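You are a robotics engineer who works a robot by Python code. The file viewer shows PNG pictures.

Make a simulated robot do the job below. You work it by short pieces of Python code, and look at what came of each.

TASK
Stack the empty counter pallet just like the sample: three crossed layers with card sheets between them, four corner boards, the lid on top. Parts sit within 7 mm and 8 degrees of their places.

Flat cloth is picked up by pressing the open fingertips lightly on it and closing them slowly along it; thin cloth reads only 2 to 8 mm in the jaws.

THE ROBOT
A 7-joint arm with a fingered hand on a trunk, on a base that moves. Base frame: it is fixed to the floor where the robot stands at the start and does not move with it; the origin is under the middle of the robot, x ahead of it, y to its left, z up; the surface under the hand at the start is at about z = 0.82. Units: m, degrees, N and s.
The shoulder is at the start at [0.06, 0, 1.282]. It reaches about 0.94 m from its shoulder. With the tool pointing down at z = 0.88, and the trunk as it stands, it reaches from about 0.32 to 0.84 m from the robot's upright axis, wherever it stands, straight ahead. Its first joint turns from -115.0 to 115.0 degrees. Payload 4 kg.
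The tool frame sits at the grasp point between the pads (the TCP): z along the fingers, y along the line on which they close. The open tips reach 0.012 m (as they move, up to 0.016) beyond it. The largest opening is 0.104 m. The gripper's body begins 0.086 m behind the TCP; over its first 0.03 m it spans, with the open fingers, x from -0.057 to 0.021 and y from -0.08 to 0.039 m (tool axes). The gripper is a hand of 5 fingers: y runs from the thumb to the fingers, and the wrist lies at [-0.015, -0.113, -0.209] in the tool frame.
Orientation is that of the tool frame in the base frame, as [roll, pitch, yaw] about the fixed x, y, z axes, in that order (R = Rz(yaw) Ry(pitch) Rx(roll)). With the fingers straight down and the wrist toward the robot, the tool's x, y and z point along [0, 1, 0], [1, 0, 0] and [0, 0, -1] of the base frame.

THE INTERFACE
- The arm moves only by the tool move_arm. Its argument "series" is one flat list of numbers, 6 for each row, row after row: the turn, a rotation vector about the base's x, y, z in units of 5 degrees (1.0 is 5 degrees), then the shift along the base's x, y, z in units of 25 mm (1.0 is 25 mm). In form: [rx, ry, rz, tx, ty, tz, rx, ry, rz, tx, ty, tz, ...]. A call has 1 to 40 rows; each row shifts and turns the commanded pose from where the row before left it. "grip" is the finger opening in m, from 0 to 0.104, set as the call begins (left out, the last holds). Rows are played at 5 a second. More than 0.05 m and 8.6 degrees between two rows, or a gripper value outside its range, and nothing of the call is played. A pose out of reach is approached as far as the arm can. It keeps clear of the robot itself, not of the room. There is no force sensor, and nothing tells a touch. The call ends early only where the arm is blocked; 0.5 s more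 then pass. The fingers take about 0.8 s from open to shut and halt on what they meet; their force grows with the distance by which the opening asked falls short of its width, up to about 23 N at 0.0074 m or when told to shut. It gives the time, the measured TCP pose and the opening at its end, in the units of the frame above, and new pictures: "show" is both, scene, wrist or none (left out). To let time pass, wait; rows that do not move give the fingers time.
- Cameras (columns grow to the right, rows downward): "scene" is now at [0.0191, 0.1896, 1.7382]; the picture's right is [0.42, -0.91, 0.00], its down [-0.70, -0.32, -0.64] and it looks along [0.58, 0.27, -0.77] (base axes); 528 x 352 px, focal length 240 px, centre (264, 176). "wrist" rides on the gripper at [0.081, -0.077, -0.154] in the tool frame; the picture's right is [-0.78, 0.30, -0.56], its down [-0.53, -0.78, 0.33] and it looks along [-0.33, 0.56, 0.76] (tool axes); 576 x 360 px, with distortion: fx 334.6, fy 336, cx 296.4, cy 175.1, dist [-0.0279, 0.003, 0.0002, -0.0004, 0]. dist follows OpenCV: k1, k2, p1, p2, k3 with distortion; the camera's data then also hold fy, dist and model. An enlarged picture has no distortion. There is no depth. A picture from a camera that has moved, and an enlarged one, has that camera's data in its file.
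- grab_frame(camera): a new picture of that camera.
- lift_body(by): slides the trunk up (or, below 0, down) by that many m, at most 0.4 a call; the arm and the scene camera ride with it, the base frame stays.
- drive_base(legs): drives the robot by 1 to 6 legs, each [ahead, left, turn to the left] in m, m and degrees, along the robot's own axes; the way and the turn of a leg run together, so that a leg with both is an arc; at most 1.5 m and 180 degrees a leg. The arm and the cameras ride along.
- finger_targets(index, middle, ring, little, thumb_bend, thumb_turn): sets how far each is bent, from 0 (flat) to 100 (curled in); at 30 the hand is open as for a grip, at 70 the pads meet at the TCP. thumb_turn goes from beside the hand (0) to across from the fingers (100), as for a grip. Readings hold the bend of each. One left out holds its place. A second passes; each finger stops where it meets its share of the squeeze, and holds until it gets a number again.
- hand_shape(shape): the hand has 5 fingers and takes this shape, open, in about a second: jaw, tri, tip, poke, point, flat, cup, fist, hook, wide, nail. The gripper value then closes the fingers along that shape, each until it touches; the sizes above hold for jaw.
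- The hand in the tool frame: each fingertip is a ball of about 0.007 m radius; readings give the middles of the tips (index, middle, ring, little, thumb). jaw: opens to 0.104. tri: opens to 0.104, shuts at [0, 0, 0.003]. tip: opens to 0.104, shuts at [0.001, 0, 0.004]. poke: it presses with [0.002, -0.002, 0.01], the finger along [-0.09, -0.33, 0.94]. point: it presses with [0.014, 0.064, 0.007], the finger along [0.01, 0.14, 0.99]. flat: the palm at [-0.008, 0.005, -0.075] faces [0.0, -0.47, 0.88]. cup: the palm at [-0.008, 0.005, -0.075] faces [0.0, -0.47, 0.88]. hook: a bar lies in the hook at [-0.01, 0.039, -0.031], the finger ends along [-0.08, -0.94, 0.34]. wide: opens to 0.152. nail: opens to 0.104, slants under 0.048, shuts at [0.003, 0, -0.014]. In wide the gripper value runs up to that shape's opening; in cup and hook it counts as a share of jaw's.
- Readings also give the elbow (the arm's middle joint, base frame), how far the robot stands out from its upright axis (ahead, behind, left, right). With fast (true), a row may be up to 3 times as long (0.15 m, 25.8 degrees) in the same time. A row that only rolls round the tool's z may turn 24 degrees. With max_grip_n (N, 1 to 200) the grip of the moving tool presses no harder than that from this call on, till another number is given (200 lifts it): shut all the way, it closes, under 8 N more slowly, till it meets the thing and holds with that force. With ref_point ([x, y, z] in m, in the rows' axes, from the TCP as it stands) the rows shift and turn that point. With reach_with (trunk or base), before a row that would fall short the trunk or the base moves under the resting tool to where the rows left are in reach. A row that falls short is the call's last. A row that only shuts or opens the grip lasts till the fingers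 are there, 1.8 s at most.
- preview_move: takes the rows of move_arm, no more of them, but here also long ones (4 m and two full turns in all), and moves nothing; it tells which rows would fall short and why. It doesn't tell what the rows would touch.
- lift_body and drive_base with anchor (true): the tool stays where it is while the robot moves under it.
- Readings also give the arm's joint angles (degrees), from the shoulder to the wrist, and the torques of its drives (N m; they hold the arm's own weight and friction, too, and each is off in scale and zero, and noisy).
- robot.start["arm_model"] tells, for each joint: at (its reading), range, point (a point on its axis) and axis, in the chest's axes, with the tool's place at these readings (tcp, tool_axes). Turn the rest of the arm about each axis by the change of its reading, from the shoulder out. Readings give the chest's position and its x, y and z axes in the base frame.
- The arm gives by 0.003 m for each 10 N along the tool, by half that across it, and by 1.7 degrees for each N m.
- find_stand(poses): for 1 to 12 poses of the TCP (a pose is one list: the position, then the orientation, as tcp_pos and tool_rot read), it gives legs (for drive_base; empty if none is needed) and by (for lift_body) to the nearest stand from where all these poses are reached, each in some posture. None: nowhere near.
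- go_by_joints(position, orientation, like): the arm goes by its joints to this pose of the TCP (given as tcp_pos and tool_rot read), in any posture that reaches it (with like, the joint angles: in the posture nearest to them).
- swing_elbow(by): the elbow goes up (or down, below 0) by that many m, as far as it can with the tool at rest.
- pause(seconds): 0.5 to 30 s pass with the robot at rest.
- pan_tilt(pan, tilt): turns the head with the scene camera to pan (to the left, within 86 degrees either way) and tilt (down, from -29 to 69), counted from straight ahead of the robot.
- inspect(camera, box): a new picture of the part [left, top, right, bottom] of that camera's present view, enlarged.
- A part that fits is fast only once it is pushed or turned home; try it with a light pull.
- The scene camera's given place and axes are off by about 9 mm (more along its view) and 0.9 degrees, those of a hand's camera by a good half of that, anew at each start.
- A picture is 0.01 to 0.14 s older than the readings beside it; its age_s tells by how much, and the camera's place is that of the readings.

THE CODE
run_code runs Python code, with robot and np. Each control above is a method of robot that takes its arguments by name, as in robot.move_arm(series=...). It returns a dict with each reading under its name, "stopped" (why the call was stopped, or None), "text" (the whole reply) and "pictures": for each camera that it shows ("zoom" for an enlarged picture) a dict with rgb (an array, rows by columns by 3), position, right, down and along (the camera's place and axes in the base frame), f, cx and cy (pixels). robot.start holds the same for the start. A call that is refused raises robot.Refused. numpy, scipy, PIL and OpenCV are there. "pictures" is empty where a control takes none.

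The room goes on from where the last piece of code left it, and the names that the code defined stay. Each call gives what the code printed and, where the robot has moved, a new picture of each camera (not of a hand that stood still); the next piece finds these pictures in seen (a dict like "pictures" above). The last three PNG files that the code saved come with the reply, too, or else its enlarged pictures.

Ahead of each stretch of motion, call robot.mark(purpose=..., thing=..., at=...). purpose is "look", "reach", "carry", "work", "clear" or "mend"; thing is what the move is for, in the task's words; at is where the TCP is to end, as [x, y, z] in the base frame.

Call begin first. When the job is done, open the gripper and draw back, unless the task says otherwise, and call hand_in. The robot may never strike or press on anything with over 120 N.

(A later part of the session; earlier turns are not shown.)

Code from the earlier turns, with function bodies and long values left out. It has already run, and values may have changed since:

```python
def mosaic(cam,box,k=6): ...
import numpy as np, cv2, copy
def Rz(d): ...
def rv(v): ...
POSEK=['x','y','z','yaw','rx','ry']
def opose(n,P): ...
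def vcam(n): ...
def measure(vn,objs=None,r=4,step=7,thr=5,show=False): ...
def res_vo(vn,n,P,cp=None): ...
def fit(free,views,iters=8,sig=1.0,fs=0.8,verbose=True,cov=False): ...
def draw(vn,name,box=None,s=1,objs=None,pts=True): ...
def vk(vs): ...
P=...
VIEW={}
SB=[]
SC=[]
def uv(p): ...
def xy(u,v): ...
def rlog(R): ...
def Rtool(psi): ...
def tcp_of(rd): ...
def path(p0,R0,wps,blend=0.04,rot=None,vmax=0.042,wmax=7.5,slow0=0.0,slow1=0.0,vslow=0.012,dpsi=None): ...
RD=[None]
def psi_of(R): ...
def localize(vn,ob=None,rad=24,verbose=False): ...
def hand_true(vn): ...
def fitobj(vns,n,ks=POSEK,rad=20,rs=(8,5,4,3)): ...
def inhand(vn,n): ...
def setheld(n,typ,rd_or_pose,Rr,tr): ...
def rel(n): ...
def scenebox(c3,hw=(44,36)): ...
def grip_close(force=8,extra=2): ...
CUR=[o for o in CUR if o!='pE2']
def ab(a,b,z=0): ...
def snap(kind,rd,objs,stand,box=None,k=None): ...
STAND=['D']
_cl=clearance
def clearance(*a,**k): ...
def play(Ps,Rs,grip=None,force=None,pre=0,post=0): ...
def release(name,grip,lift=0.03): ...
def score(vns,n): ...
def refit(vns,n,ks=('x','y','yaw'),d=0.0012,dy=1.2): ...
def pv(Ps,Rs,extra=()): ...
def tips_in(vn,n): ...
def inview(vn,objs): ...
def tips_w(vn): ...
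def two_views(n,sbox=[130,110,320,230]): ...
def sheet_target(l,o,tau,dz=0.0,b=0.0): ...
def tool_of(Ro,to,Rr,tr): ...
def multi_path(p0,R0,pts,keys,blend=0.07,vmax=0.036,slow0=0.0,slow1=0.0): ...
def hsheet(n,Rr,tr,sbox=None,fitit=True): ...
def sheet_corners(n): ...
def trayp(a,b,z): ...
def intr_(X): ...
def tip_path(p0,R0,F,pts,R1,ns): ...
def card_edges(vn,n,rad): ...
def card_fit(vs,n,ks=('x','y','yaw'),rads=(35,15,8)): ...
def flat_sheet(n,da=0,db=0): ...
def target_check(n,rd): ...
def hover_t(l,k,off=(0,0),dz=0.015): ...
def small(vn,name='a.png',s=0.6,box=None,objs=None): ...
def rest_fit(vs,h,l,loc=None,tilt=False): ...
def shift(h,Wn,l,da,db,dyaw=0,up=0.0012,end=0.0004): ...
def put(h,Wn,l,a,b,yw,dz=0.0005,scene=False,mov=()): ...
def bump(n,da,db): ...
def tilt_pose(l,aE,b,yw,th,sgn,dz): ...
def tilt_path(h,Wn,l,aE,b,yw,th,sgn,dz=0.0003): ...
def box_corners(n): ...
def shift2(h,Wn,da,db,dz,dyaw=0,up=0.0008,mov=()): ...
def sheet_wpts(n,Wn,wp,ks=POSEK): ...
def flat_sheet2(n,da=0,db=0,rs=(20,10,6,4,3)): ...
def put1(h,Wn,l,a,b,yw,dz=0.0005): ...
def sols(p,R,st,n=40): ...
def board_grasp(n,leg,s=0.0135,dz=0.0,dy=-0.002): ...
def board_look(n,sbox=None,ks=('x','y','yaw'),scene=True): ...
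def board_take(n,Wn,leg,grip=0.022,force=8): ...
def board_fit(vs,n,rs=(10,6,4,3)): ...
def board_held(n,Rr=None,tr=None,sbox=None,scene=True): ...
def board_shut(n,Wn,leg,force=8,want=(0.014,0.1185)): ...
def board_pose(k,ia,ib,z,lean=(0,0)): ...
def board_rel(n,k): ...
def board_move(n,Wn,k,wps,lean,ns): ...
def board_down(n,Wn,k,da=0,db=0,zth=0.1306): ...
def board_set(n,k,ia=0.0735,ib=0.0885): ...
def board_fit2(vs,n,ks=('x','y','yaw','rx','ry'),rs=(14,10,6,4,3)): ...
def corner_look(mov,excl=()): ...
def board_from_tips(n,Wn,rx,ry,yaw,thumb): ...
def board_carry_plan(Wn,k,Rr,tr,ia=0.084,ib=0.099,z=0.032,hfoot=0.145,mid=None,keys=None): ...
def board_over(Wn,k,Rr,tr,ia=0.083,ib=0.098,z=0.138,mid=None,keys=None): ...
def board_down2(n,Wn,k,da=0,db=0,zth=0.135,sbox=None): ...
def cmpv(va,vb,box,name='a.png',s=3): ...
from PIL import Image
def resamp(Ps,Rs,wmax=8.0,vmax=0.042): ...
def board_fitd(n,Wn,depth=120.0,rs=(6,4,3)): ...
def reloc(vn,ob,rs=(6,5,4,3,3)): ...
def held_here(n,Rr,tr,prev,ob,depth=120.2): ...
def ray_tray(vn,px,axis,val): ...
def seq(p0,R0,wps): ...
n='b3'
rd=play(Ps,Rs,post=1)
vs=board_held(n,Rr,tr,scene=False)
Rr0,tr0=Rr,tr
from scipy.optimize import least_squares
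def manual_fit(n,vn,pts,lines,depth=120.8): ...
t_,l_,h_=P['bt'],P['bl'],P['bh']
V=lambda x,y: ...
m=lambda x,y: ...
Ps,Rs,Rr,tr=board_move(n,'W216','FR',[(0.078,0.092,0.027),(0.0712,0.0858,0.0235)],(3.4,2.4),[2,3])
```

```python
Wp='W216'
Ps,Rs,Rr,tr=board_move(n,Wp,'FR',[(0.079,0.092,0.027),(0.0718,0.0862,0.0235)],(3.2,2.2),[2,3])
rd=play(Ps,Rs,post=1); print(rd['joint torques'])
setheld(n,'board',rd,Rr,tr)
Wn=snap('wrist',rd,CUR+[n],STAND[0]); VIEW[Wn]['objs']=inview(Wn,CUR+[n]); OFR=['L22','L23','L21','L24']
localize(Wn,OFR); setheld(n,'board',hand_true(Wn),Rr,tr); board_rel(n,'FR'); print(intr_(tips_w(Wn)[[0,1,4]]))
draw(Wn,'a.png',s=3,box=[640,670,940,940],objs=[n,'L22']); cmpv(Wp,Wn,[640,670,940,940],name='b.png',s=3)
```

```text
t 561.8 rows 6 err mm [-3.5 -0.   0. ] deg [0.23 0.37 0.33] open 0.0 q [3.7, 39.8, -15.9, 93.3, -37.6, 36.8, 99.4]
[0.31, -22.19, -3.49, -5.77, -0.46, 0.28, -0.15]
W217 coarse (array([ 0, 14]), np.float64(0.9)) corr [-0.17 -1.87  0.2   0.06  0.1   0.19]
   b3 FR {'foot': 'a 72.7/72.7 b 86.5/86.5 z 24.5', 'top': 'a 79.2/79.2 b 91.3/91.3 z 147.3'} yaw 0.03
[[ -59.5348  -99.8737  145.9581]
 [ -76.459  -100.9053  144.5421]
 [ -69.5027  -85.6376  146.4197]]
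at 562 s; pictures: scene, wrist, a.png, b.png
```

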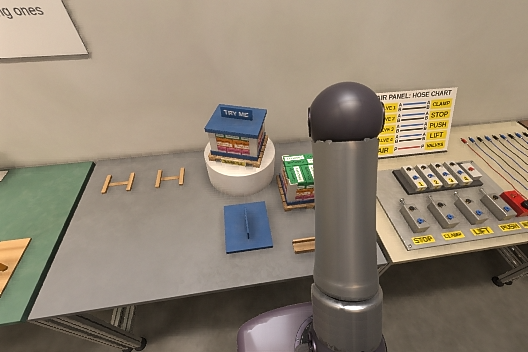

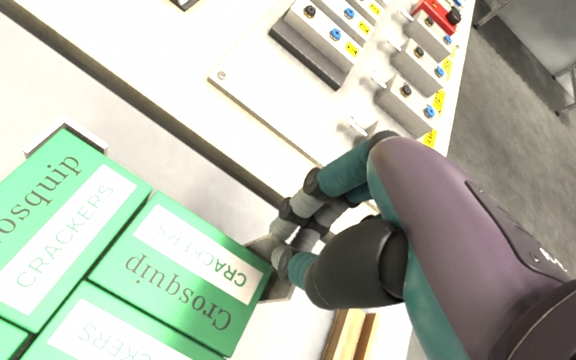

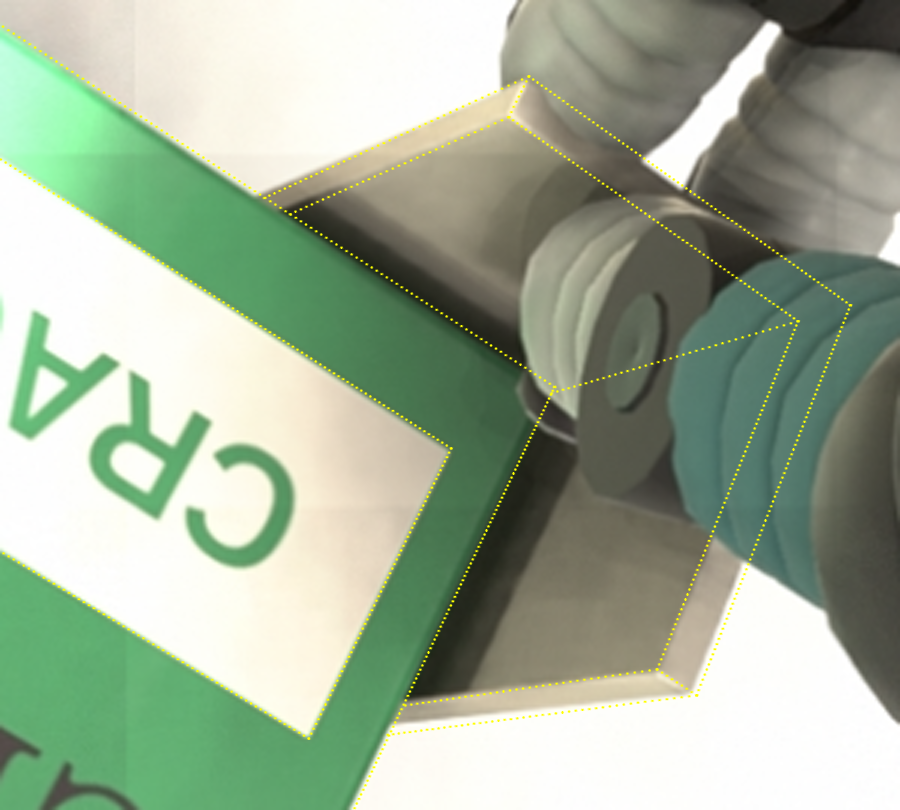

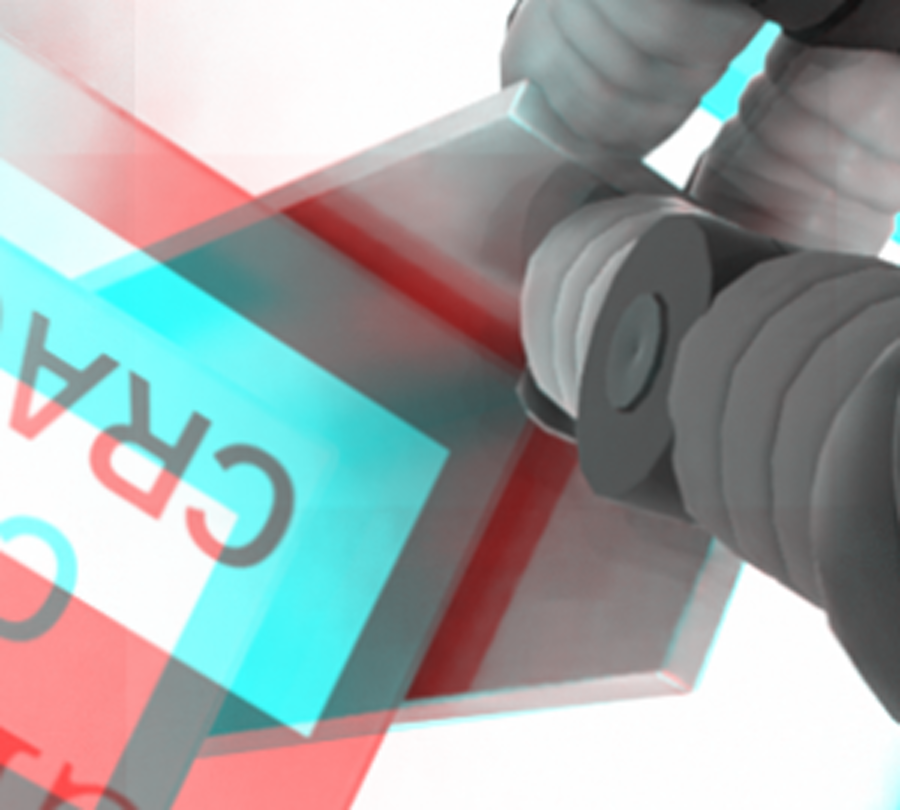

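```python
Wp=Wn; p0,R0=tcp_of(RD[0]); tq0=RD[0]['joint torques']
Ps=np.array([p0+ab(0.0005*min(1,2*s),0,-0.0105*s) for s in (0,0.35,0.6,0.82,1)])
rd=play(Ps,[R0]*5,post=1); print(tq0,rd['joint torques'])
setheld(n,'board',rd,Rr,tr)
Wn=snap('wrist',rd,CUR+[n],STAND[0]); VIEW[Wn]['objs']=inview(Wn,CUR+[n])
localize(Wn,OFR); setheld(n,'board',hand_true(Wn),Rr,tr); board_rel(n,'FR'); print(intr_(tips_w(Wn)[[0,1,4]]))
cmpv(Wp,Wn,[640,670,940,940],name='b.png',s=3)
```

```text
t 563.0 rows 5 err mm [0.9 0.8 0.7] deg [0. 0. 0.] open 0.0 q [3.3, 41.1, -16.4, 93.4, -37.8, 35.6, 100.4]
[0.31, -22.19, -3.49, -5.77, -0.46, 0.28, -0.15] [0.61, -22.59, -4.34, -5.2, -0.57, 0.2, -0.16]
W218 coarse (array([ 4, 17]), np.float64(0.89)) corr [-0.66 -2.05  0.04  0.13  0.05  0.23]
   b3 FR {'foot': 'a 72.2/72.3 b 85.8/85.8 z 14.3', 'top': 'a 78.6/78.7 b 90.7/90.7 z 137.0'} yaw 0.07
[[ -58.966   -99.2493  135.6683]
 [ -75.8908 -100.2913  134.2667]
 [ -68.9432  -85.0204  136.1513]]
at 563 s; pictures: scene, wrist, b.png
```

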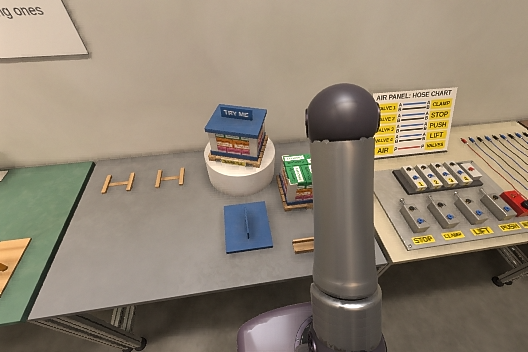

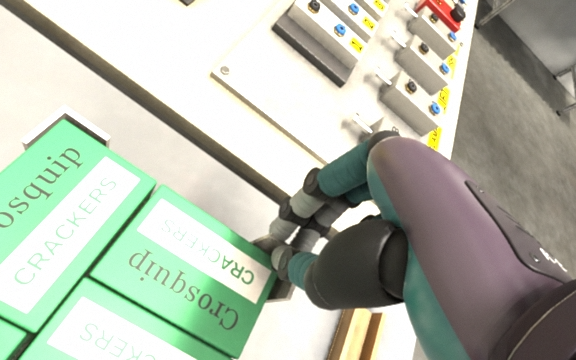

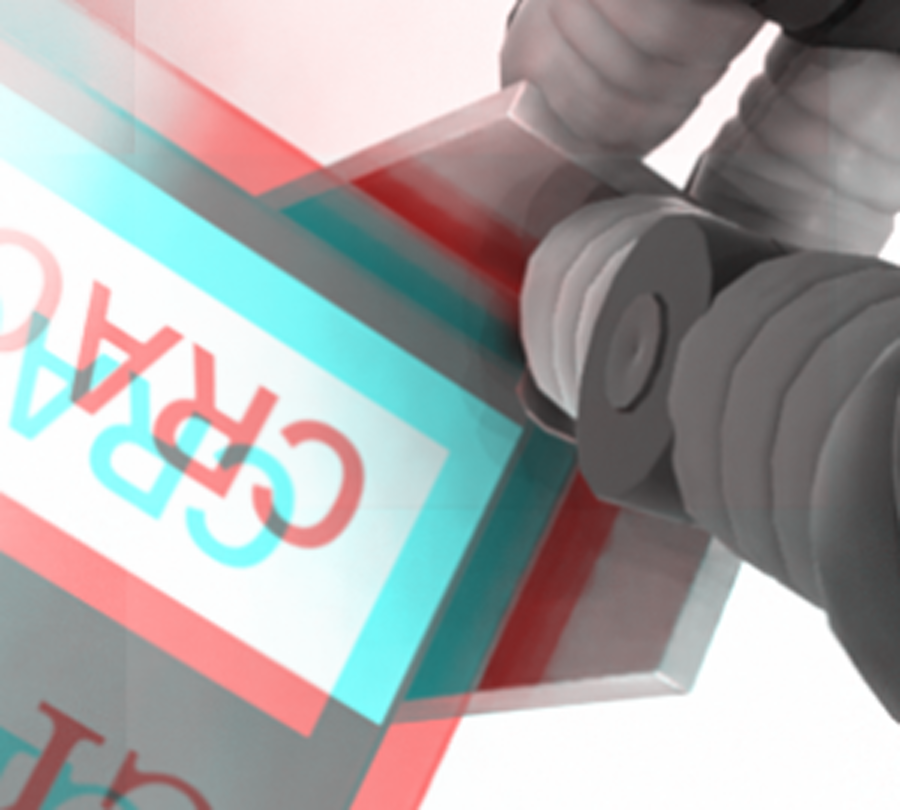

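```python
Wp=Wn
release('fourth corner board',0.013)
board_set('b3','FR',0.0742,0.0880)
rd=RD[0]; Wn=snap('wrist',rd,CUR,STAND[0]); VIEW[Wn]['objs']=inview(Wn,CUR)
localize(Wn,OFR); print(intr_(tips_w(Wn)[[0,1,4]]))
draw(Wn,'a.png',s=3,box=[640,670,940,940],objs=['b3']); draw(Wn,'b.png',s=2.5,box=[0,280,400,600],objs=['b2'])
```

```text
released 564.4 0.0126 [[0.009, 0.0138, 0.0032], [-0.0096, 0.014, 0.0042], [-0.0003, -0.0152, 0.0026]]
W219 coarse (array([ 5, 17]), np.float64(0.88)) corr [-0.58 -2.1  -0.05  0.13  0.05  0.24]
[[ -57.4492 -105.5486  136.1878]
 [ -75.7989 -107.6135  133.7331]
 [ -69.7325  -77.6792  136.7047]]
at 564 s; pictures: scene, wrist, a.png, b.png
```

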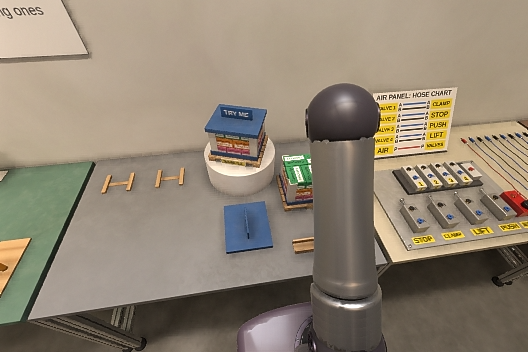

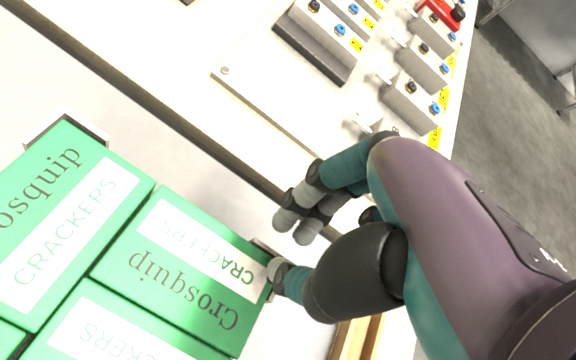

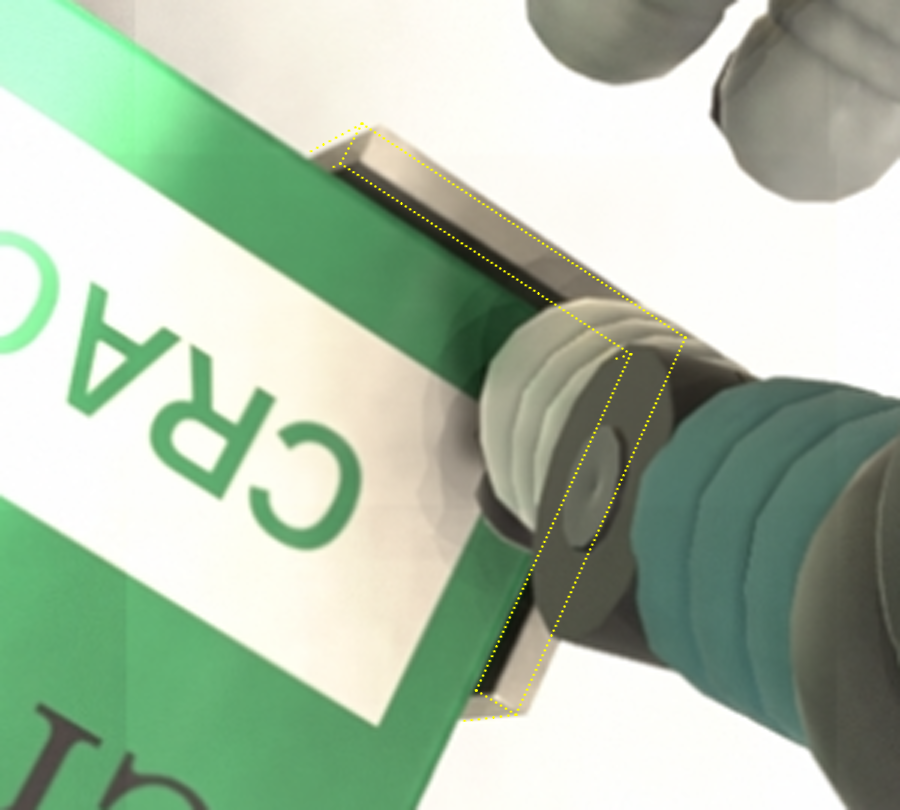

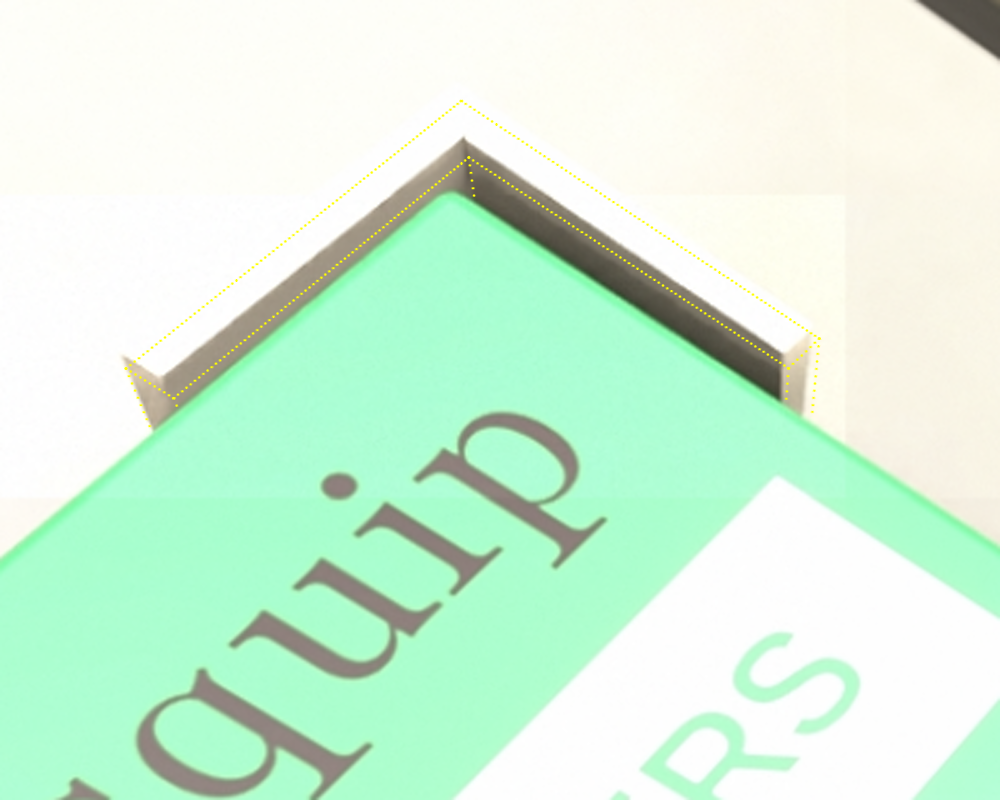

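```python
Ro,to=opose('lid',P); print({k:round(float(v),4) for k,v in P.items() if '.' not in k})
cands=[]
for v in VIEW:
    try:
        c=vcam(v)
        if c.rgb is None or c.rgb.size<100: continue
    except Exception as e: continue
    X=to+[0,0,0.04]; d=c.pos-X
    if (X-c.pos)@c.R[2]<0.05: continue
    u=c.proj(X)[0]
    if 0<u[0]<c.rgb.shape[1] and 0<u[1]<c.rgb.shape[0]: cands.append((round(float(d@ab(0,1,0)/np.linalg.norm(d)),2),v,np.round(u).tolist()))
print(sorted(cands)[-8:])
cam=mosaic('scene',[222,196,280,256],6); Image.fromarray(cv2.resize(cam.rgb,None,fx=2.5,fy=2.5,interpolation=cv2.INTER_CUBIC)).save('a.png')
```

```text
{'zt': 0.8194, 'L': 0.0868, 'W': 0.0579, 'H': 0.04, 'pa': 0.18, 'pb': 0.2096, 'ph': 0.0265, 'ta': 0.1608, 'tb': 0.1908, 'tw': 0.0028, 'th': 0.0218, 'tf': 0.0044, 'la': 0.1669, 'lb': 0.1969, 'lh': 0.0165, 'hl': 0.1198, 'ht': 0.0053, 'hh': 0.0447, 'sa': 0.1443, 'sb': 0.174, 'st': 0.0016, 'bl': 0.0279, 'bt': 0.0032, 'bh': 0.123, 'lx': 0.0385, 'ly0': -0.0212, 'ly1': 0.0001, 'lz0': 0.0052, 'lz1': 0.02, 'le': 0.0256, 'ls': 0.0383}
[(0.24, 'S82', [1029.0, 629.0]), (0.24, 'S84', [223.0, 508.0]), (0.24, 'S86', [223.0, 508.0]), (0.24, 'S91', [309.0, 525.0]), (0.24, 'S95', [295.0, 552.0]), (0.24, 'S98', [310.0, 524.0]), (0.44, 'S126', [339.0, 518.0]), (0.59, 'W22', [1029.0, 1008.0])]
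at 564 s; pictures: a.png
```

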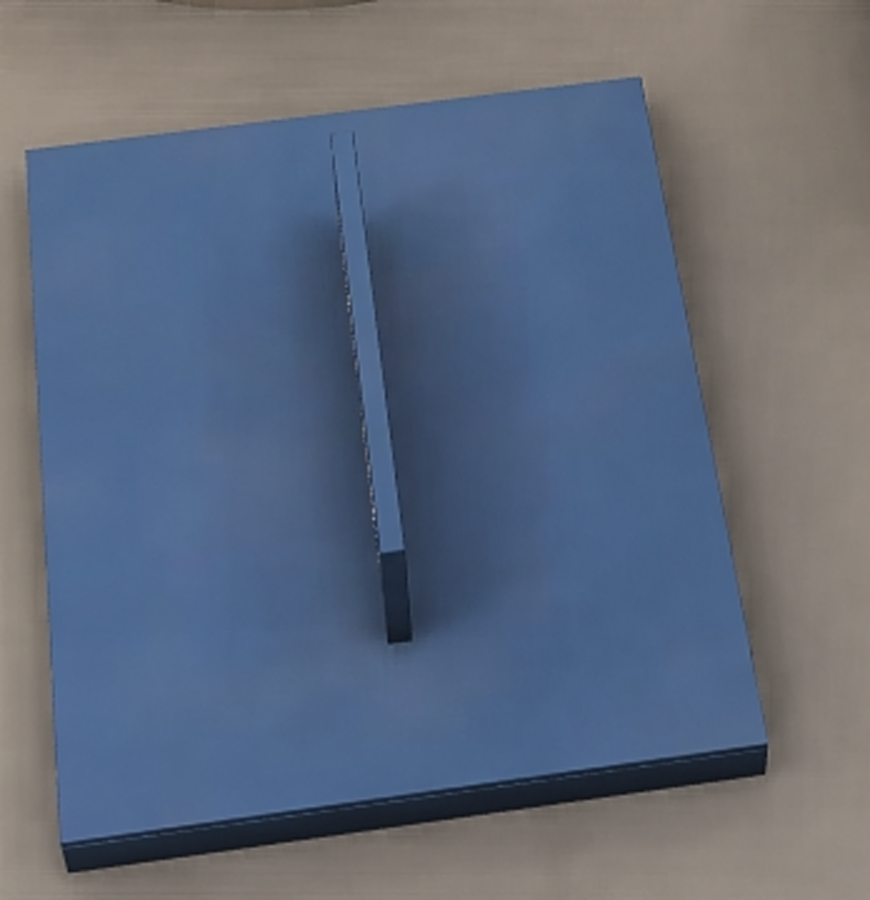

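```python
board_set('b3','FR',0.0750,0.0883); board_set('b2','BR',0.0742,0.0900)
n='lid'; Ro,to=opose(n,P); p0,R0=tcp_of(RD[0]); Rt=Rtool(P['lid.yaw']-180)
tg=to+[0,0,P['lh']+P['hh']-0.018]; hv=tg+[0,0,0.042]
Ps,Rs=multi_path(p0,R0,[p0+[0,0,0.035],np.r_[hv[:2]*0.7+p0[:2]*0.3,p0[2]+0.025],hv+[0,0,0.03],hv],[(0.07,R0),(0.7,Rt),(1.0,Rt)],blend=0.035,vmax=0.038,slow0=0.01,slow1=0.02)
Ps,Rs=resamp(Ps,Rs); print(len(Ps)); pv(Ps,Rs); cl=clearance(Ps[2:],Rs[2:],RD[0]); print(cl); assert cl[0][1][0]>0.006
print(_cl(np.vstack([Ps,[tg]]),list(Rs)+[Rt],RD[0],skip=('lid','L22','b3')))
robot.mark(purpose='reach',thing='lid',at=[float(x) for x in tg])
rd=play(Ps,Rs,grip=0.028); print(rd['elbow'])
Wn=snap('wrist',rd,CUR,STAND[0]); VIEW[Wn]['objs']=inview(Wn,CUR); print(VIEW[Wn]['objs'])
localize(Wn,[o for o in VIEW[Wn]['objs'] if o not in SB+SC+['s1','s2b','b0','b1','b2','b3']])
print(tips_in(Wn,n)[[0,1,4]].tolist())
small(Wn,'a.png',0.6)
```

```text
17
every row is in reach

[('lid', (0.015, 14)), ('L22', (0.024, 0)), ('b3', (0.025, 0)), ('L20', (0.035, 4))]
[('L20', (0.035, 6)), ('L21', (0.035, 6)), ('b0', (0.035, 7)), ('s1', (0.045, 0))]
t 568.9 rows 16 err mm [-0.   0.4 -1.2] deg [0.   0.   0.08] open 0.0262 q [-34.3, 51.7, -7.6, 90.7, -30.0, 60.8, 139.1]
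[0.2913, 0.3191, 1.3876]
['tray', 'lid', 'L00', 'L01', 's2b', 'L13', 'b0']
W220 coarse (array([-1, -2]), np.float64(0.76)) corr [-0.32  0.77 -0.54  0.01  0.14  0.03]
[[-20.3, -9.6, 80.0], [-20.6, 7.9, 80.9], [22.6, -0.6, 81.5]]
at 569 s; pictures: scene, wrist, a.png
```

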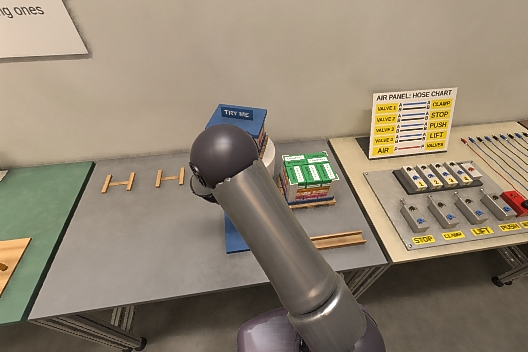

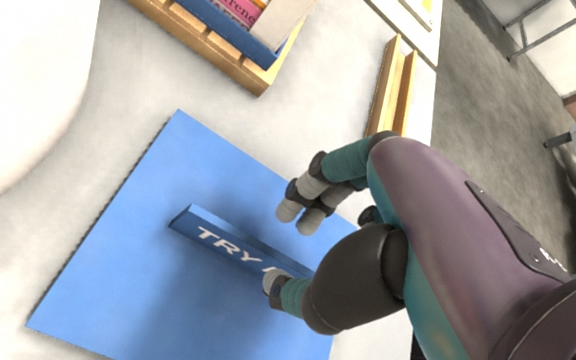

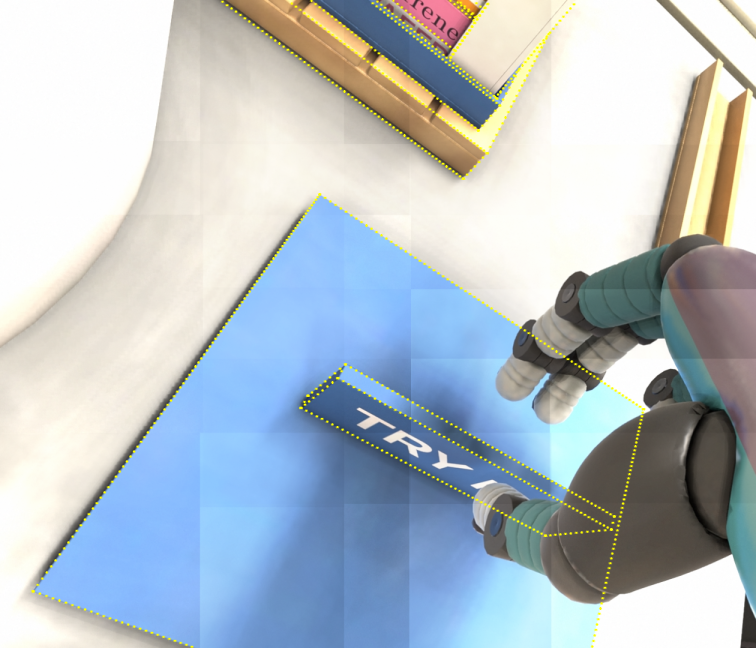

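```python
Wl=Wn
Sn=snap('scene',RD[0],CUR,STAND[0],scenebox(np.r_[xy(0.72,-0.075),0.92],(48,44))); VIEW[Sn]['objs']=inview(Sn,CUR)
localize(Sn,['tray','L00','L01','L02','L13','L14'])
for m_ in ['L20','L21','L22','L23','L24']:
    r0=rel(m_); refit([Sn],m_); print('     was',r0)
draw(Sn,'a.png',s=1.8,objs=['b0','b1','b2','b3','tray']); draw(Sn,'b.png',s=1.8,objs=[])
```

```text
S221 coarse (array([ 0, -1]), np.float64(0.77)) corr [ 0.09  0.03  0.02 -0.01  0.02  0.  ]
   L20 rel [-29.59  60.54  83.4   -0.08   0.     0.  ] n 52 med 0.06
     was [-29.72  60.25  83.4   -0.5    0.     0.  ]
   L21 rel [-31.15   1.42  83.4   -0.     0.     0.  ] n 96 med 0.11
     was [-29.86   0.54  83.4    0.13   0.     0.  ]
   L22 rel [-31.99 -57.62  83.4   -0.23   0.     0.  ] n 76 med 0.07
     was [-30.67 -58.43  83.4   -0.18   0.     0.  ]
   L23 rel [ 42.68 -42.66  83.4    0.22   0.     0.  ] n 57 med 0.04
     was [ 43.87 -43.95  83.4    0.12   0.     0.  ]
   L24 rel [45.16 45.2  83.4  -0.34  0.    0.  ] n 53 med 0.11
     was [45.25 44.2  83.4   0.05  0.    0.  ]
at 569 s; pictures: a.png, b.png
```

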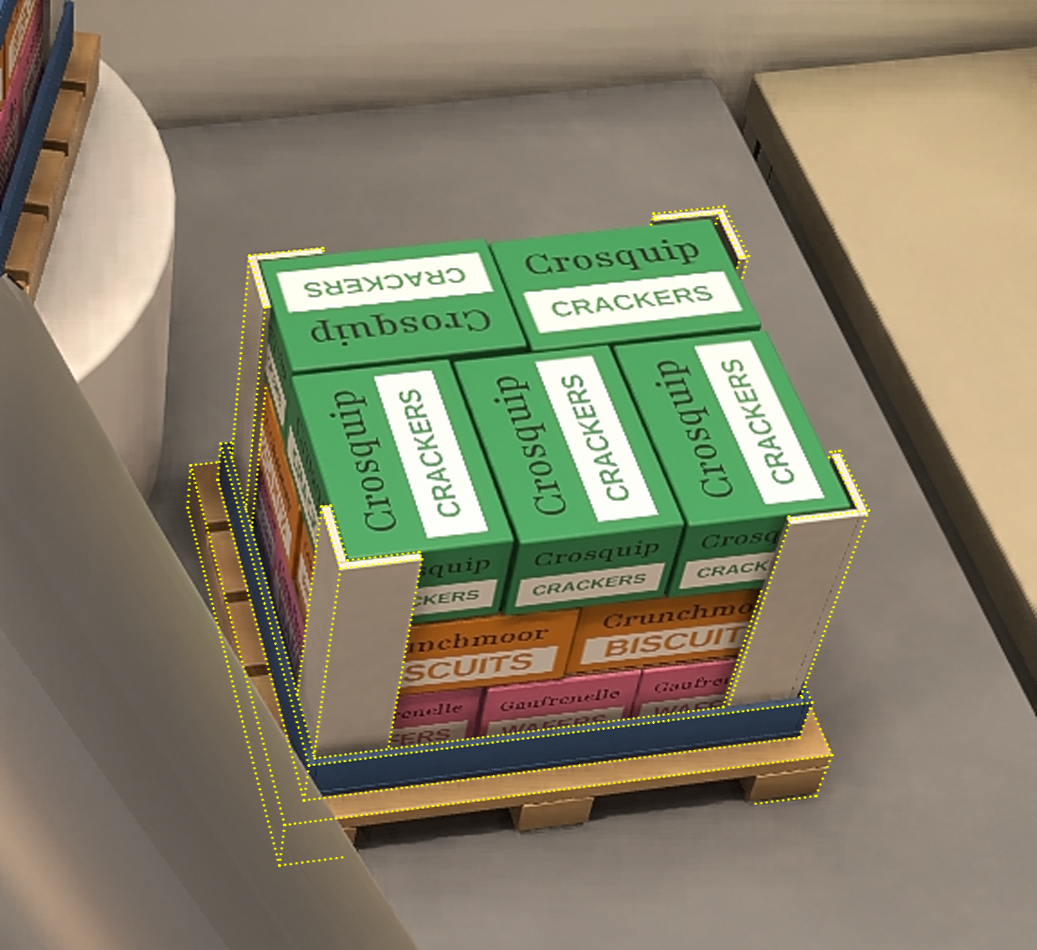

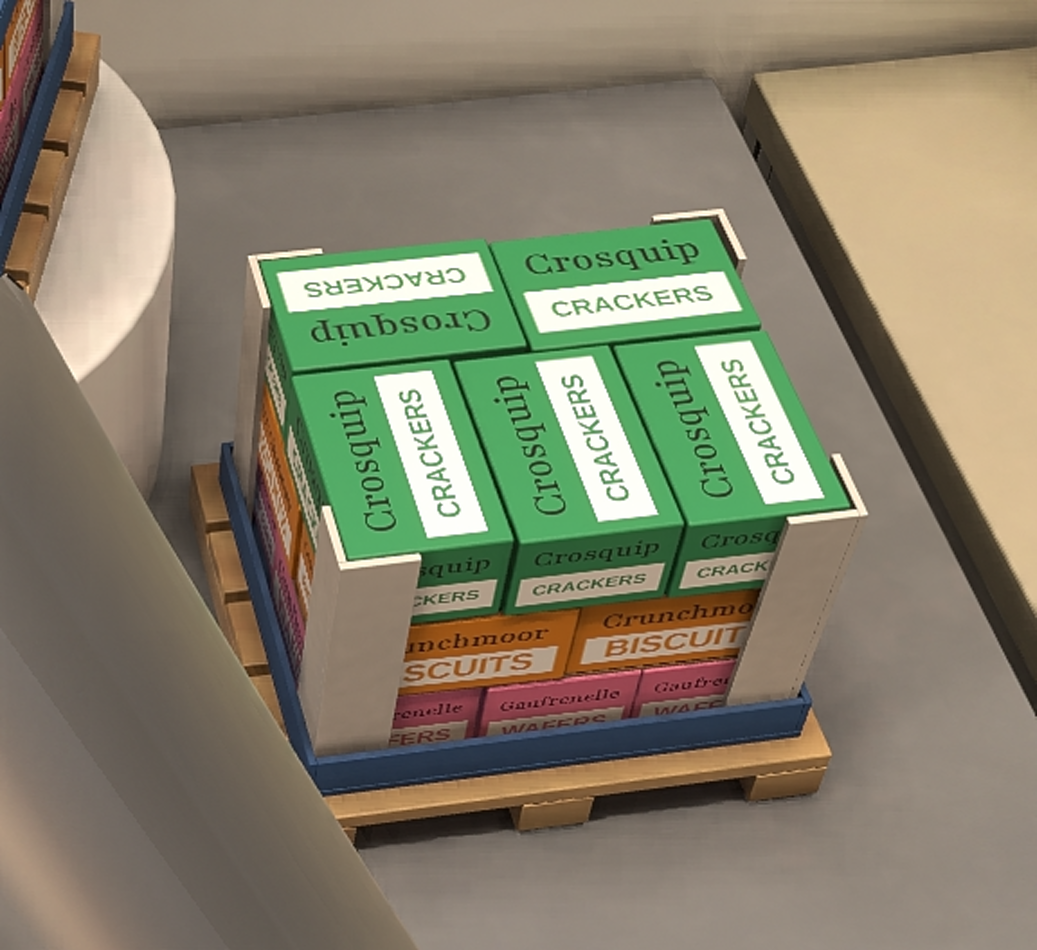

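```python
for b_,k_ in (('b0','FL'),('b1','BL'),('b2','BR'),('b3','FR')):
    board_fit2([Sn],b_,ks=('x','y','yaw'),rs=(6,4,4)); board_rel(b_,k_)
def relto(n,t):
    R_,t_=opose(t,P); Ro,to=opose(n,P); d=(to-t_)@R_*1000; return np.r_[d[:2],d[2]-(P['ph']+P['tf'])*1000,(P[n+'.yaw']-P[t+'.yaw']+90)%180-90]
print('Stray yaw',P['Stray.yaw'],'Slid',np.round(relto('Slid','Stray'),1))
for l in range(3):
    S=[relto('S%d%d'%(l,i),'Stray') for i in range(5)]
    for i in range(5):
        r_=relto('L%d%d'%(l,i),'tray'); j=int(np.argmin([np.linalg.norm(s[:2]-r_[:2]) for s in S])); d=r_-S[j]; d[3]=(d[3]+90)%180-90
        print('L%d%d'%(l,i),np.round(r_,1),'sample',np.round(S[j],1),'off %.1f mm %.1f deg'%(np.linalg.norm(d[:2]),d[3]))
for s in SC: print(s,np.round(relto(s,'Stray'),1))
cam=mosaic('scene',[196,96,284,176],6); Image.fromarray(cv2.resize(cam.rgb,None,fx=1.5,fy=1.5,interpolation=cv2.INTER_CUBIC)).save('a.png')
draw('S192','b.png',s=1,objs=[]); draw('W193','c.png',s=0.5,objs=[])
```

```text
b0 []
   b0 FL {'foot': 'a 73.5/73.5 b 89.5/89.5 z 0.2', 'top': 'a 73.5/73.5 b 89.5/89.5 z 123.2'} yaw 0.00
   b1 [(3, 0.01)]
   b1 BL {'foot': 'a 74.0/74.0 b 88.0/88.0 z 0.2', 'top': 'a 74.0/74.0 b 88.0/88.0 z 123.2'} yaw -0.06
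   b2 [(15, 0.13)]
   b2 BR {'foot': 'a 73.3/73.2 b 89.0/89.0 z 0.2', 'top': 'a 73.3/73.2 b 89.0/89.0 z 123.2'} yaw 0.11
   b3 [(46, 0.51)]
   b3 FR {'foot': 'a 73.9/74.3 b 88.2/87.7 z 0.2', 'top': 'a 73.9/74.3 b 88.2/87.7 z 123.2'} yaw 0.96
Stray yaw -3.2725286138832015 Slid [ -0.1  -0.1 110.9   0. ]
L00 [-27.7  59.2   0.2   0.2] sample [-30.   59.7  -1.1   0.1] off 2.3 mm 0.1 deg
L01 [-30.1   0.3   0.2  -0.3] sample [-29.9   0.8  -1.1   0.1] off 0.6 mm -0.4 deg
L02 [-29.8 -57.8   0.2  -0.1] sample [-29.8 -58.2  -1.1   0.1] off 0.4 mm -0.2 deg
L03 [ 44.7  42.9   0.2 -89.9] sample [ 43.5  45.2  -1.1 -89.9] off 2.6 mm 0.0 deg
L04 [ 42.8 -44.7   0.2 -89.8] sample [ 43.7 -43.4  -1.1 -89.9] off 1.6 mm 0.1 deg
L10 [28.8 59.5 41.8 -0.8] sample [29.  59.8 39.9  0.1] off 0.4 mm -0.9 deg
L11 [28.4  0.5 41.8 -1. ] sample [29.1  0.9 39.9  0.1] off 0.8 mm -1.1 deg
L12 [ 29.4 -58.3  41.8  -0.4] sample [ 29.2 -58.1  39.9   0.1] off 0.3 mm -0.5 deg
L13 [-44.2  43.3  41.8  89.3] sample [-44.4  45.1  39.9 -89.9] off 1.8 mm -0.8 deg
L14 [-44.7 -43.8  41.8  89.9] sample [-44.3 -43.5  39.9 -89.9] off 0.5 mm -0.2 deg
L20 [-29.6  60.5  83.4  -0.1] sample [-30.   59.7  80.9   0.1] off 0.9 mm -0.2 deg
L21 [-31.2   1.4  83.4  -0. ] sample [-29.9   0.8  80.9   0.1] off 1.4 mm -0.1 deg
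L22 [-32.  -57.6  83.4  -0.2] sample [-29.8 -58.2  80.9   0.1] off 2.3 mm -0.3 deg
L23 [ 42.7 -42.7  83.4 -89.8] sample [ 43.7 -43.4  80.9 -89.9] off 1.2 mm 0.1 deg
L24 [45.2 45.2 83.4 89.7] sample [ 43.5  45.2  80.9 -89.9] off 1.6 mm -0.4 deg
Sb0 [-77.   92.2  -1.1 -89.9]
Sb1 [-76.8 -90.8  -1.1   0.1]
Sb2 [ 76.2 -90.5  -1.1 -89.9]
Sb3 [76.  92.5 -1.1  0.1]
at 569 s; pictures: a.png, b.png, c.png
```

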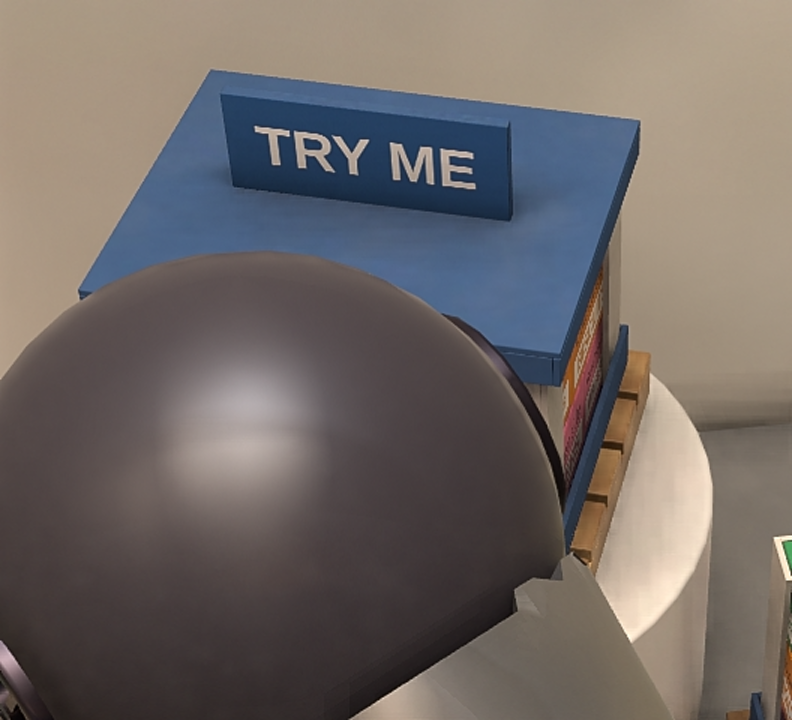

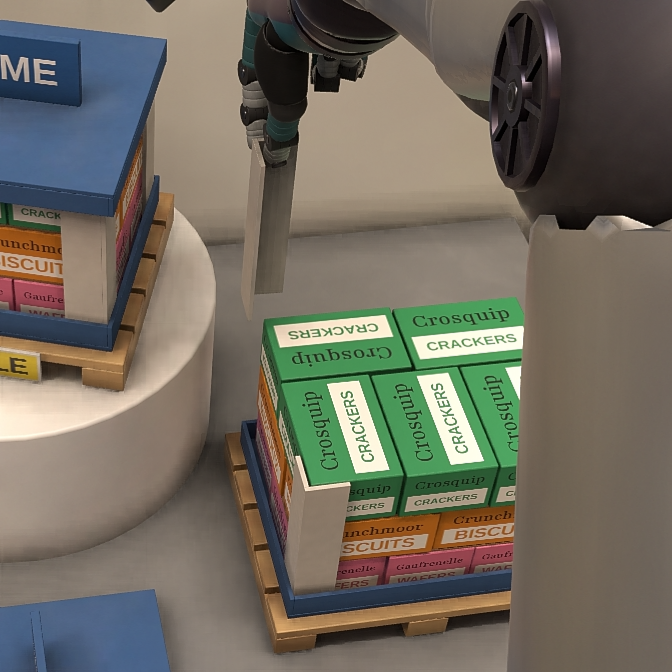

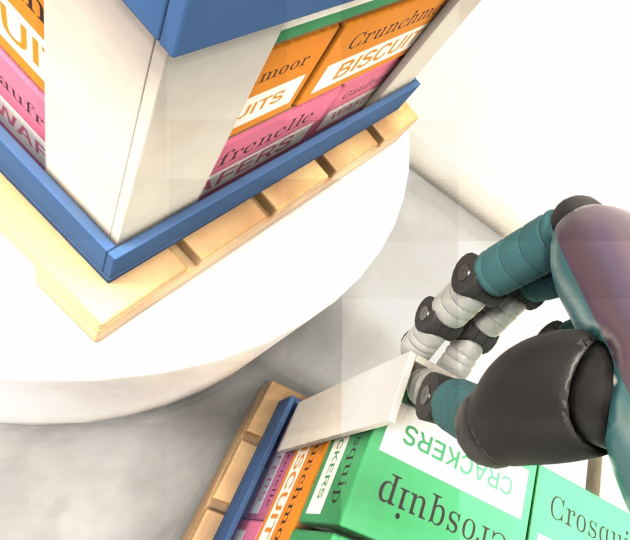

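```python
for nm,px in (('FL',(341,570)),('FL end',(419,561)),('FL endL',(321,508)),('FR',(864,515)),('FR end',(790,525)),('FR endR',(841,454)),('BR',(723,210)),('BR end',(653,217)),('BL',(248,256)),('BL end',(321,249))):
    print(nm,ray_tray(Sn,(px[0]/1.8-0.2,px[1]/1.8-0.2),2,123.2))
n='lid'; fitobj([Wl],n,('x','y','yaw'),rad=0,rs=(4,3)); Ro,to=opose(n,P)
p0,R0=hand_true(Wl); Rt=Rtool(P['lid.yaw']-180); tg=to+[0,0,P['lh']+P['hh']-0.018]; print((tg-p0)*1000)
Ps,Rs=path(p0,R0,[tg+[0,0,0.025],(tg,Rt)],blend=0.002,rot=(0,1),slow1=0.02,vslow=0.012)
rd=play(Ps,Rs,post=1)
Wn=snap('wrist',rd,CUR,STAND[0]); VIEW[Wn]['objs']=inview(Wn,CUR); localize(Wn,[o for o in VIEW[Wn]['objs'] if o in ('tray','lid','L00','L01')])
print(tips_in(Wn,n)[[0,1,4]].tolist()); small(Wn,'a.png',0.4)
```

```text
FL [-77.   92.7 123.2]
FL end [-77.1  66.  123.2]
FL endL [-49.1  93.1 123.2]
FR [-79.7 -89.1 123.2]
FR end [-80.3 -62.5 123.2]
FR endR [-51.5 -91.4 123.2]
BR [ 75.8 -92.  123.2]
BR end [ 75.9 -64.4 123.2]
BL [ 77.3  91.9 123.2]
BL end [ 77.   64.1 123.2]
lid coarse None n 140 med 0.33 [0.5056, 0.3498, 0.0, 106.7701, 0.0, 0.0]
[ -0.7464  -0.7333 -41.2809]
t 570.4 rows 6 err mm [-2.1 -1.3  1.6] deg [0.   0.   0.03] open 0.0262 q [-34.7, 56.9, -8.2, 89.7, -30.0, 57.1, 141.1]
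W222 coarse (array([0, 1]), np.float64(0.79)) corr [-0.54 -0.05  0.44  0.03  0.09  0.05]
[[-21.7, -8.3, 40.1], [-22.0, 9.2, 41.0], [21.2, 0.7, 41.6]]
at 570 s; pictures: scene, wrist, a.png
```

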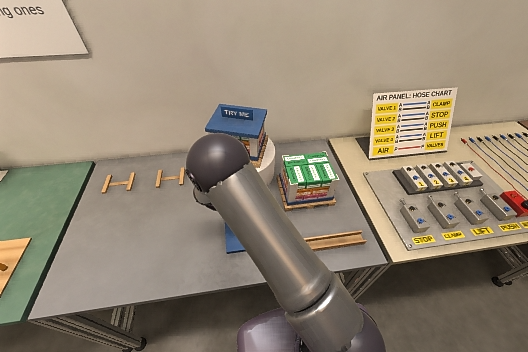

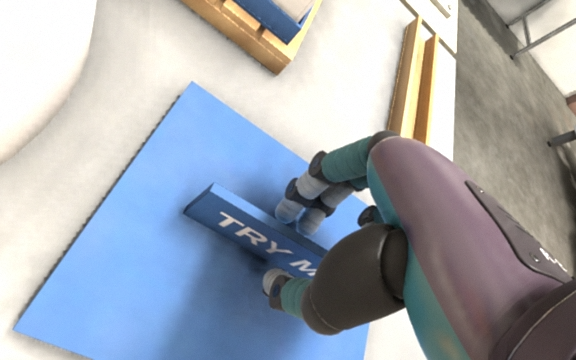

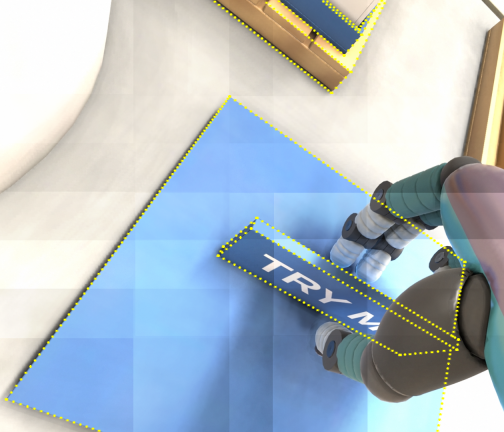

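```python
Wp=Wn; grip_close(18,3)
if n in CUR: CUR.remove(n)
rd=RD[0]; Wn=snap('wrist',rd,CUR+[n],STAND[0]); VIEW[Wn]['objs']=inview(Wn,CUR+[n])
for k0,k1 in zip(vk([Wp]),vk([Wn])): P[k1]=P[k0]
fitobj([Wn],n,POSEK,rad=0,rs=(10,6,4,3)); print(tips_in(Wn,n)[[0,1,4]].tolist())
Rr,tr=inhand(Wn,n); small(Wn,'a.png',0.5)
def lid_pose(z,da=-0.0009,db=0.0006,dyaw=-0.6,tilt=(0,0)):
    return rv(ab(tilt[0],tilt[1],0))@Rz(P['tray.yaw']+180+dyaw),trayp(da,db,z)
p0,R0=hand_true(Wn); pe,Re=tool_of(*lid_pose(0.138),Rr,tr); print(psi_of(Re),uv(pe),pe)
Ps,Rs=multi_path(p0,R0,[p0+[0,0,0.04],np.r_[p0[:2]+ab(-0.015,-0.02,0)[:2],pe[2]+0.005],np.r_[pe[:2]+ab(-0.07,0.04,0)[:2],pe[2]+0.022],pe+[0,0,0.018],pe],[(0.15,R0),(0.85,Re),(1,Re)],blend=0.035,vmax=0.032,slow0=0.02,slow1=0.02)
Ps,Rs=resamp(Ps,Rs); print(len(Ps))
for p,R in zip(Ps,Rs): print(np.round(intr_(R@tr+p)[0],1),round(psi_of(R),1))
pv(Ps,Rs); print(clearance(Ps,Rs,RD[0],held=('lid',Rr,tr)))
```

```text
closed t 572.6 open 0.0003 tips [[0.0082, 0.0064, 0.0046], [-0.0098, 0.0075, 0.004], [0.0001, -0.0078, 0.0036]]
lid coarse None n 83 med 0.73 [0.5058, 0.3505, 0.0007, 104.649, -0.7227, -0.4651]
[[-8.2, -7.9, 39.0], [-10.0, 10.1, 39.6], [5.7, 0.7, 40.2]]
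18.47724954065745 [ 0.7203 -0.0748] [0.7107 0.139  1.0319]
22
[-132.9  262.2  -30.1] -73.2
[-132.9  262.2  -24.2] -73.2
[-132.9  262.2  -13.8] -73.2
[-133.4  261.6    1.1] -73.2
[-135.3  259.    26.5] -73.2
[-138.4  255.2   55.7] -68.0
[-141.6  251.3   83.1] -60.7
[-144.   245.3  109.4] -53.1
[-142.3  231.7  130.4] -45.5
[-135.4  209.   142.5] -37.9
[-126.3  184.1  147.7] -30.2
[-116.6  158.9  150. ] -22.6
[-106.8  133.8  152.2] -15.0
[-97.1 108.5 154.3] -7.4
[-87.2  83.3 156.4] 0.2
[-75.1  59.2 158.1] 7.9
[-58.   37.6 158.7] 14.7
[-35.3  20.3 157.9] 18.5
[-16.5   9.5 156. ] 18.5
[ -5.2   3.1 152.2] 18.5
[ -0.9   0.6 144.1] 18.5
[ -0.9   0.6 138. ] 18.5
every row is in reach

[('b0', (0.016, 21)), ('b1', (0.016, 21)), ('b2', (0.016, 21)), ('b3', (0.016, 21))]
at 573 s; pictures: scene, wrist, a.png
```

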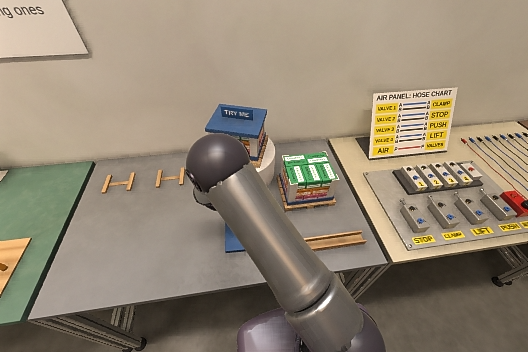

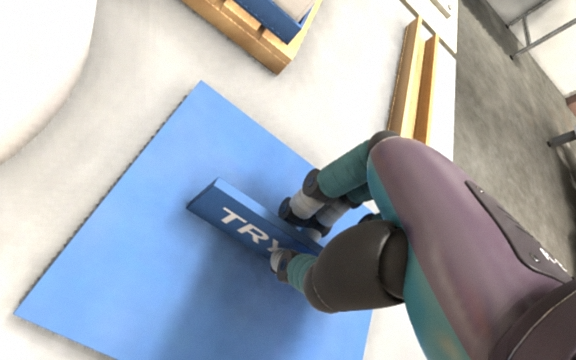

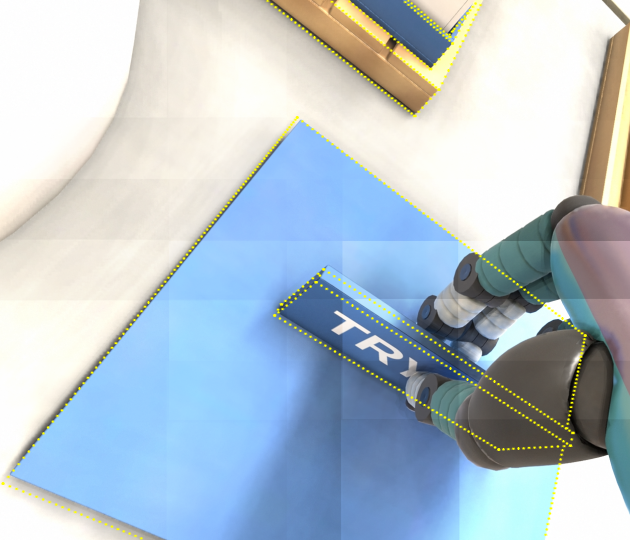

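```python
def multi_fit(vs,n,starts,ks=POSEK,rs=(12,8,5,4,3)):
    keys=[n+'.'+k for k in POSEK]; x0={k:P[k] for k in keys}; best=None
    for d in starts:
        P.update(x0)
        for k,v in d.items(): P[n+'.'+k]+=v
        for r_ in rs:
            for vn in vs: measure(vn,[n],r=r_ if VIEW[vn]['kind']=='wrist' else max(2,r_//2))
            fit([n+'.'+k for k in ks],vs,iters=3,fs=max(0.8,r_/3),verbose=False)
        s=score(vs,n)
        if best is None or s>best[0]: best=(s,{k:P[k] for k in keys})
    P.update(best[1]); score(vs,n); print('  ',n,np.round([P[k] for k in keys],4),[(len(res_vo(v,n,P)),float(np.median(np.abs(res_vo(v,n,P))).round(2))) for v in vs if n in VIEW[v]['obs']])
ST=[{}]+[dict(yaw=a,rx=b,ry=c,z=0.001*abs(b)+0.001*abs(c)) for a in(-1,0) for b,c in((1.5,0),(-1.5,0),(0,1.5),(0,-1.5))]
multi_fit([Wn],n,ST); print(tips_in(Wn,n)[[0,1,4]].tolist()); small(Wn,'a.png',0.5,objs=[n])
Rr,tr=inhand(Wn,n); p0,R0=hand_true(Wn); pe,Re=tool_of(*lid_pose(0.143),Rr,tr); print(psi_of(Re),uv(pe),pe,np.degrees(rlog(Re@Rtool(psi_of(Re)).T)))
Ps,Rs=multi_path(p0,R0,[p0+[0,0,0.04],np.r_[p0[:2]+ab(-0.015,-0.015,0)[:2],pe[2]+0.008],np.r_[pe[:2]+ab(-0.07,0.04,0)[:2],pe[2]+0.022],pe+[0,0,0.016],pe],[(0.15,R0),(0.85,Re),(1,Re)],blend=0.035,vmax=0.030,slow0=0.02,slow1=0.02)
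Ps,Rs=resamp(Ps,Rs); pv(Ps,Rs); print(clearance(Ps,Rs,RD[0],held=('lid',Rr,tr)),clearance(Ps[:-5],Rs[:-5],RD[0],held=('lid',Rr,tr)))
```

```text
lid [  0.5055   0.3494  -0.     103.9509   0.1376  -0.0773] [(121, 0.34)]
[[-6.5, -8.5, 39.9], [-8.4, 9.4, 40.5], [7.3, 0.3, 40.8]]
19.177002672029346 [ 0.7185 -0.0743] [0.7089 0.139  1.0376] [-0.1004 -0.2469 -0.0003]
every row is in reach

[('b2', (0.02, 21)), ('b0', (0.021, 21)), ('b1', (0.021, 21)), ('b3', (0.021, 21))] [('L20', (0.033, 11)), ('b0', (0.033, 11)), ('L21', (0.036, 12)), ('L22', (0.038, 14))]
at 573 s; pictures: scene, wrist, a.png
```

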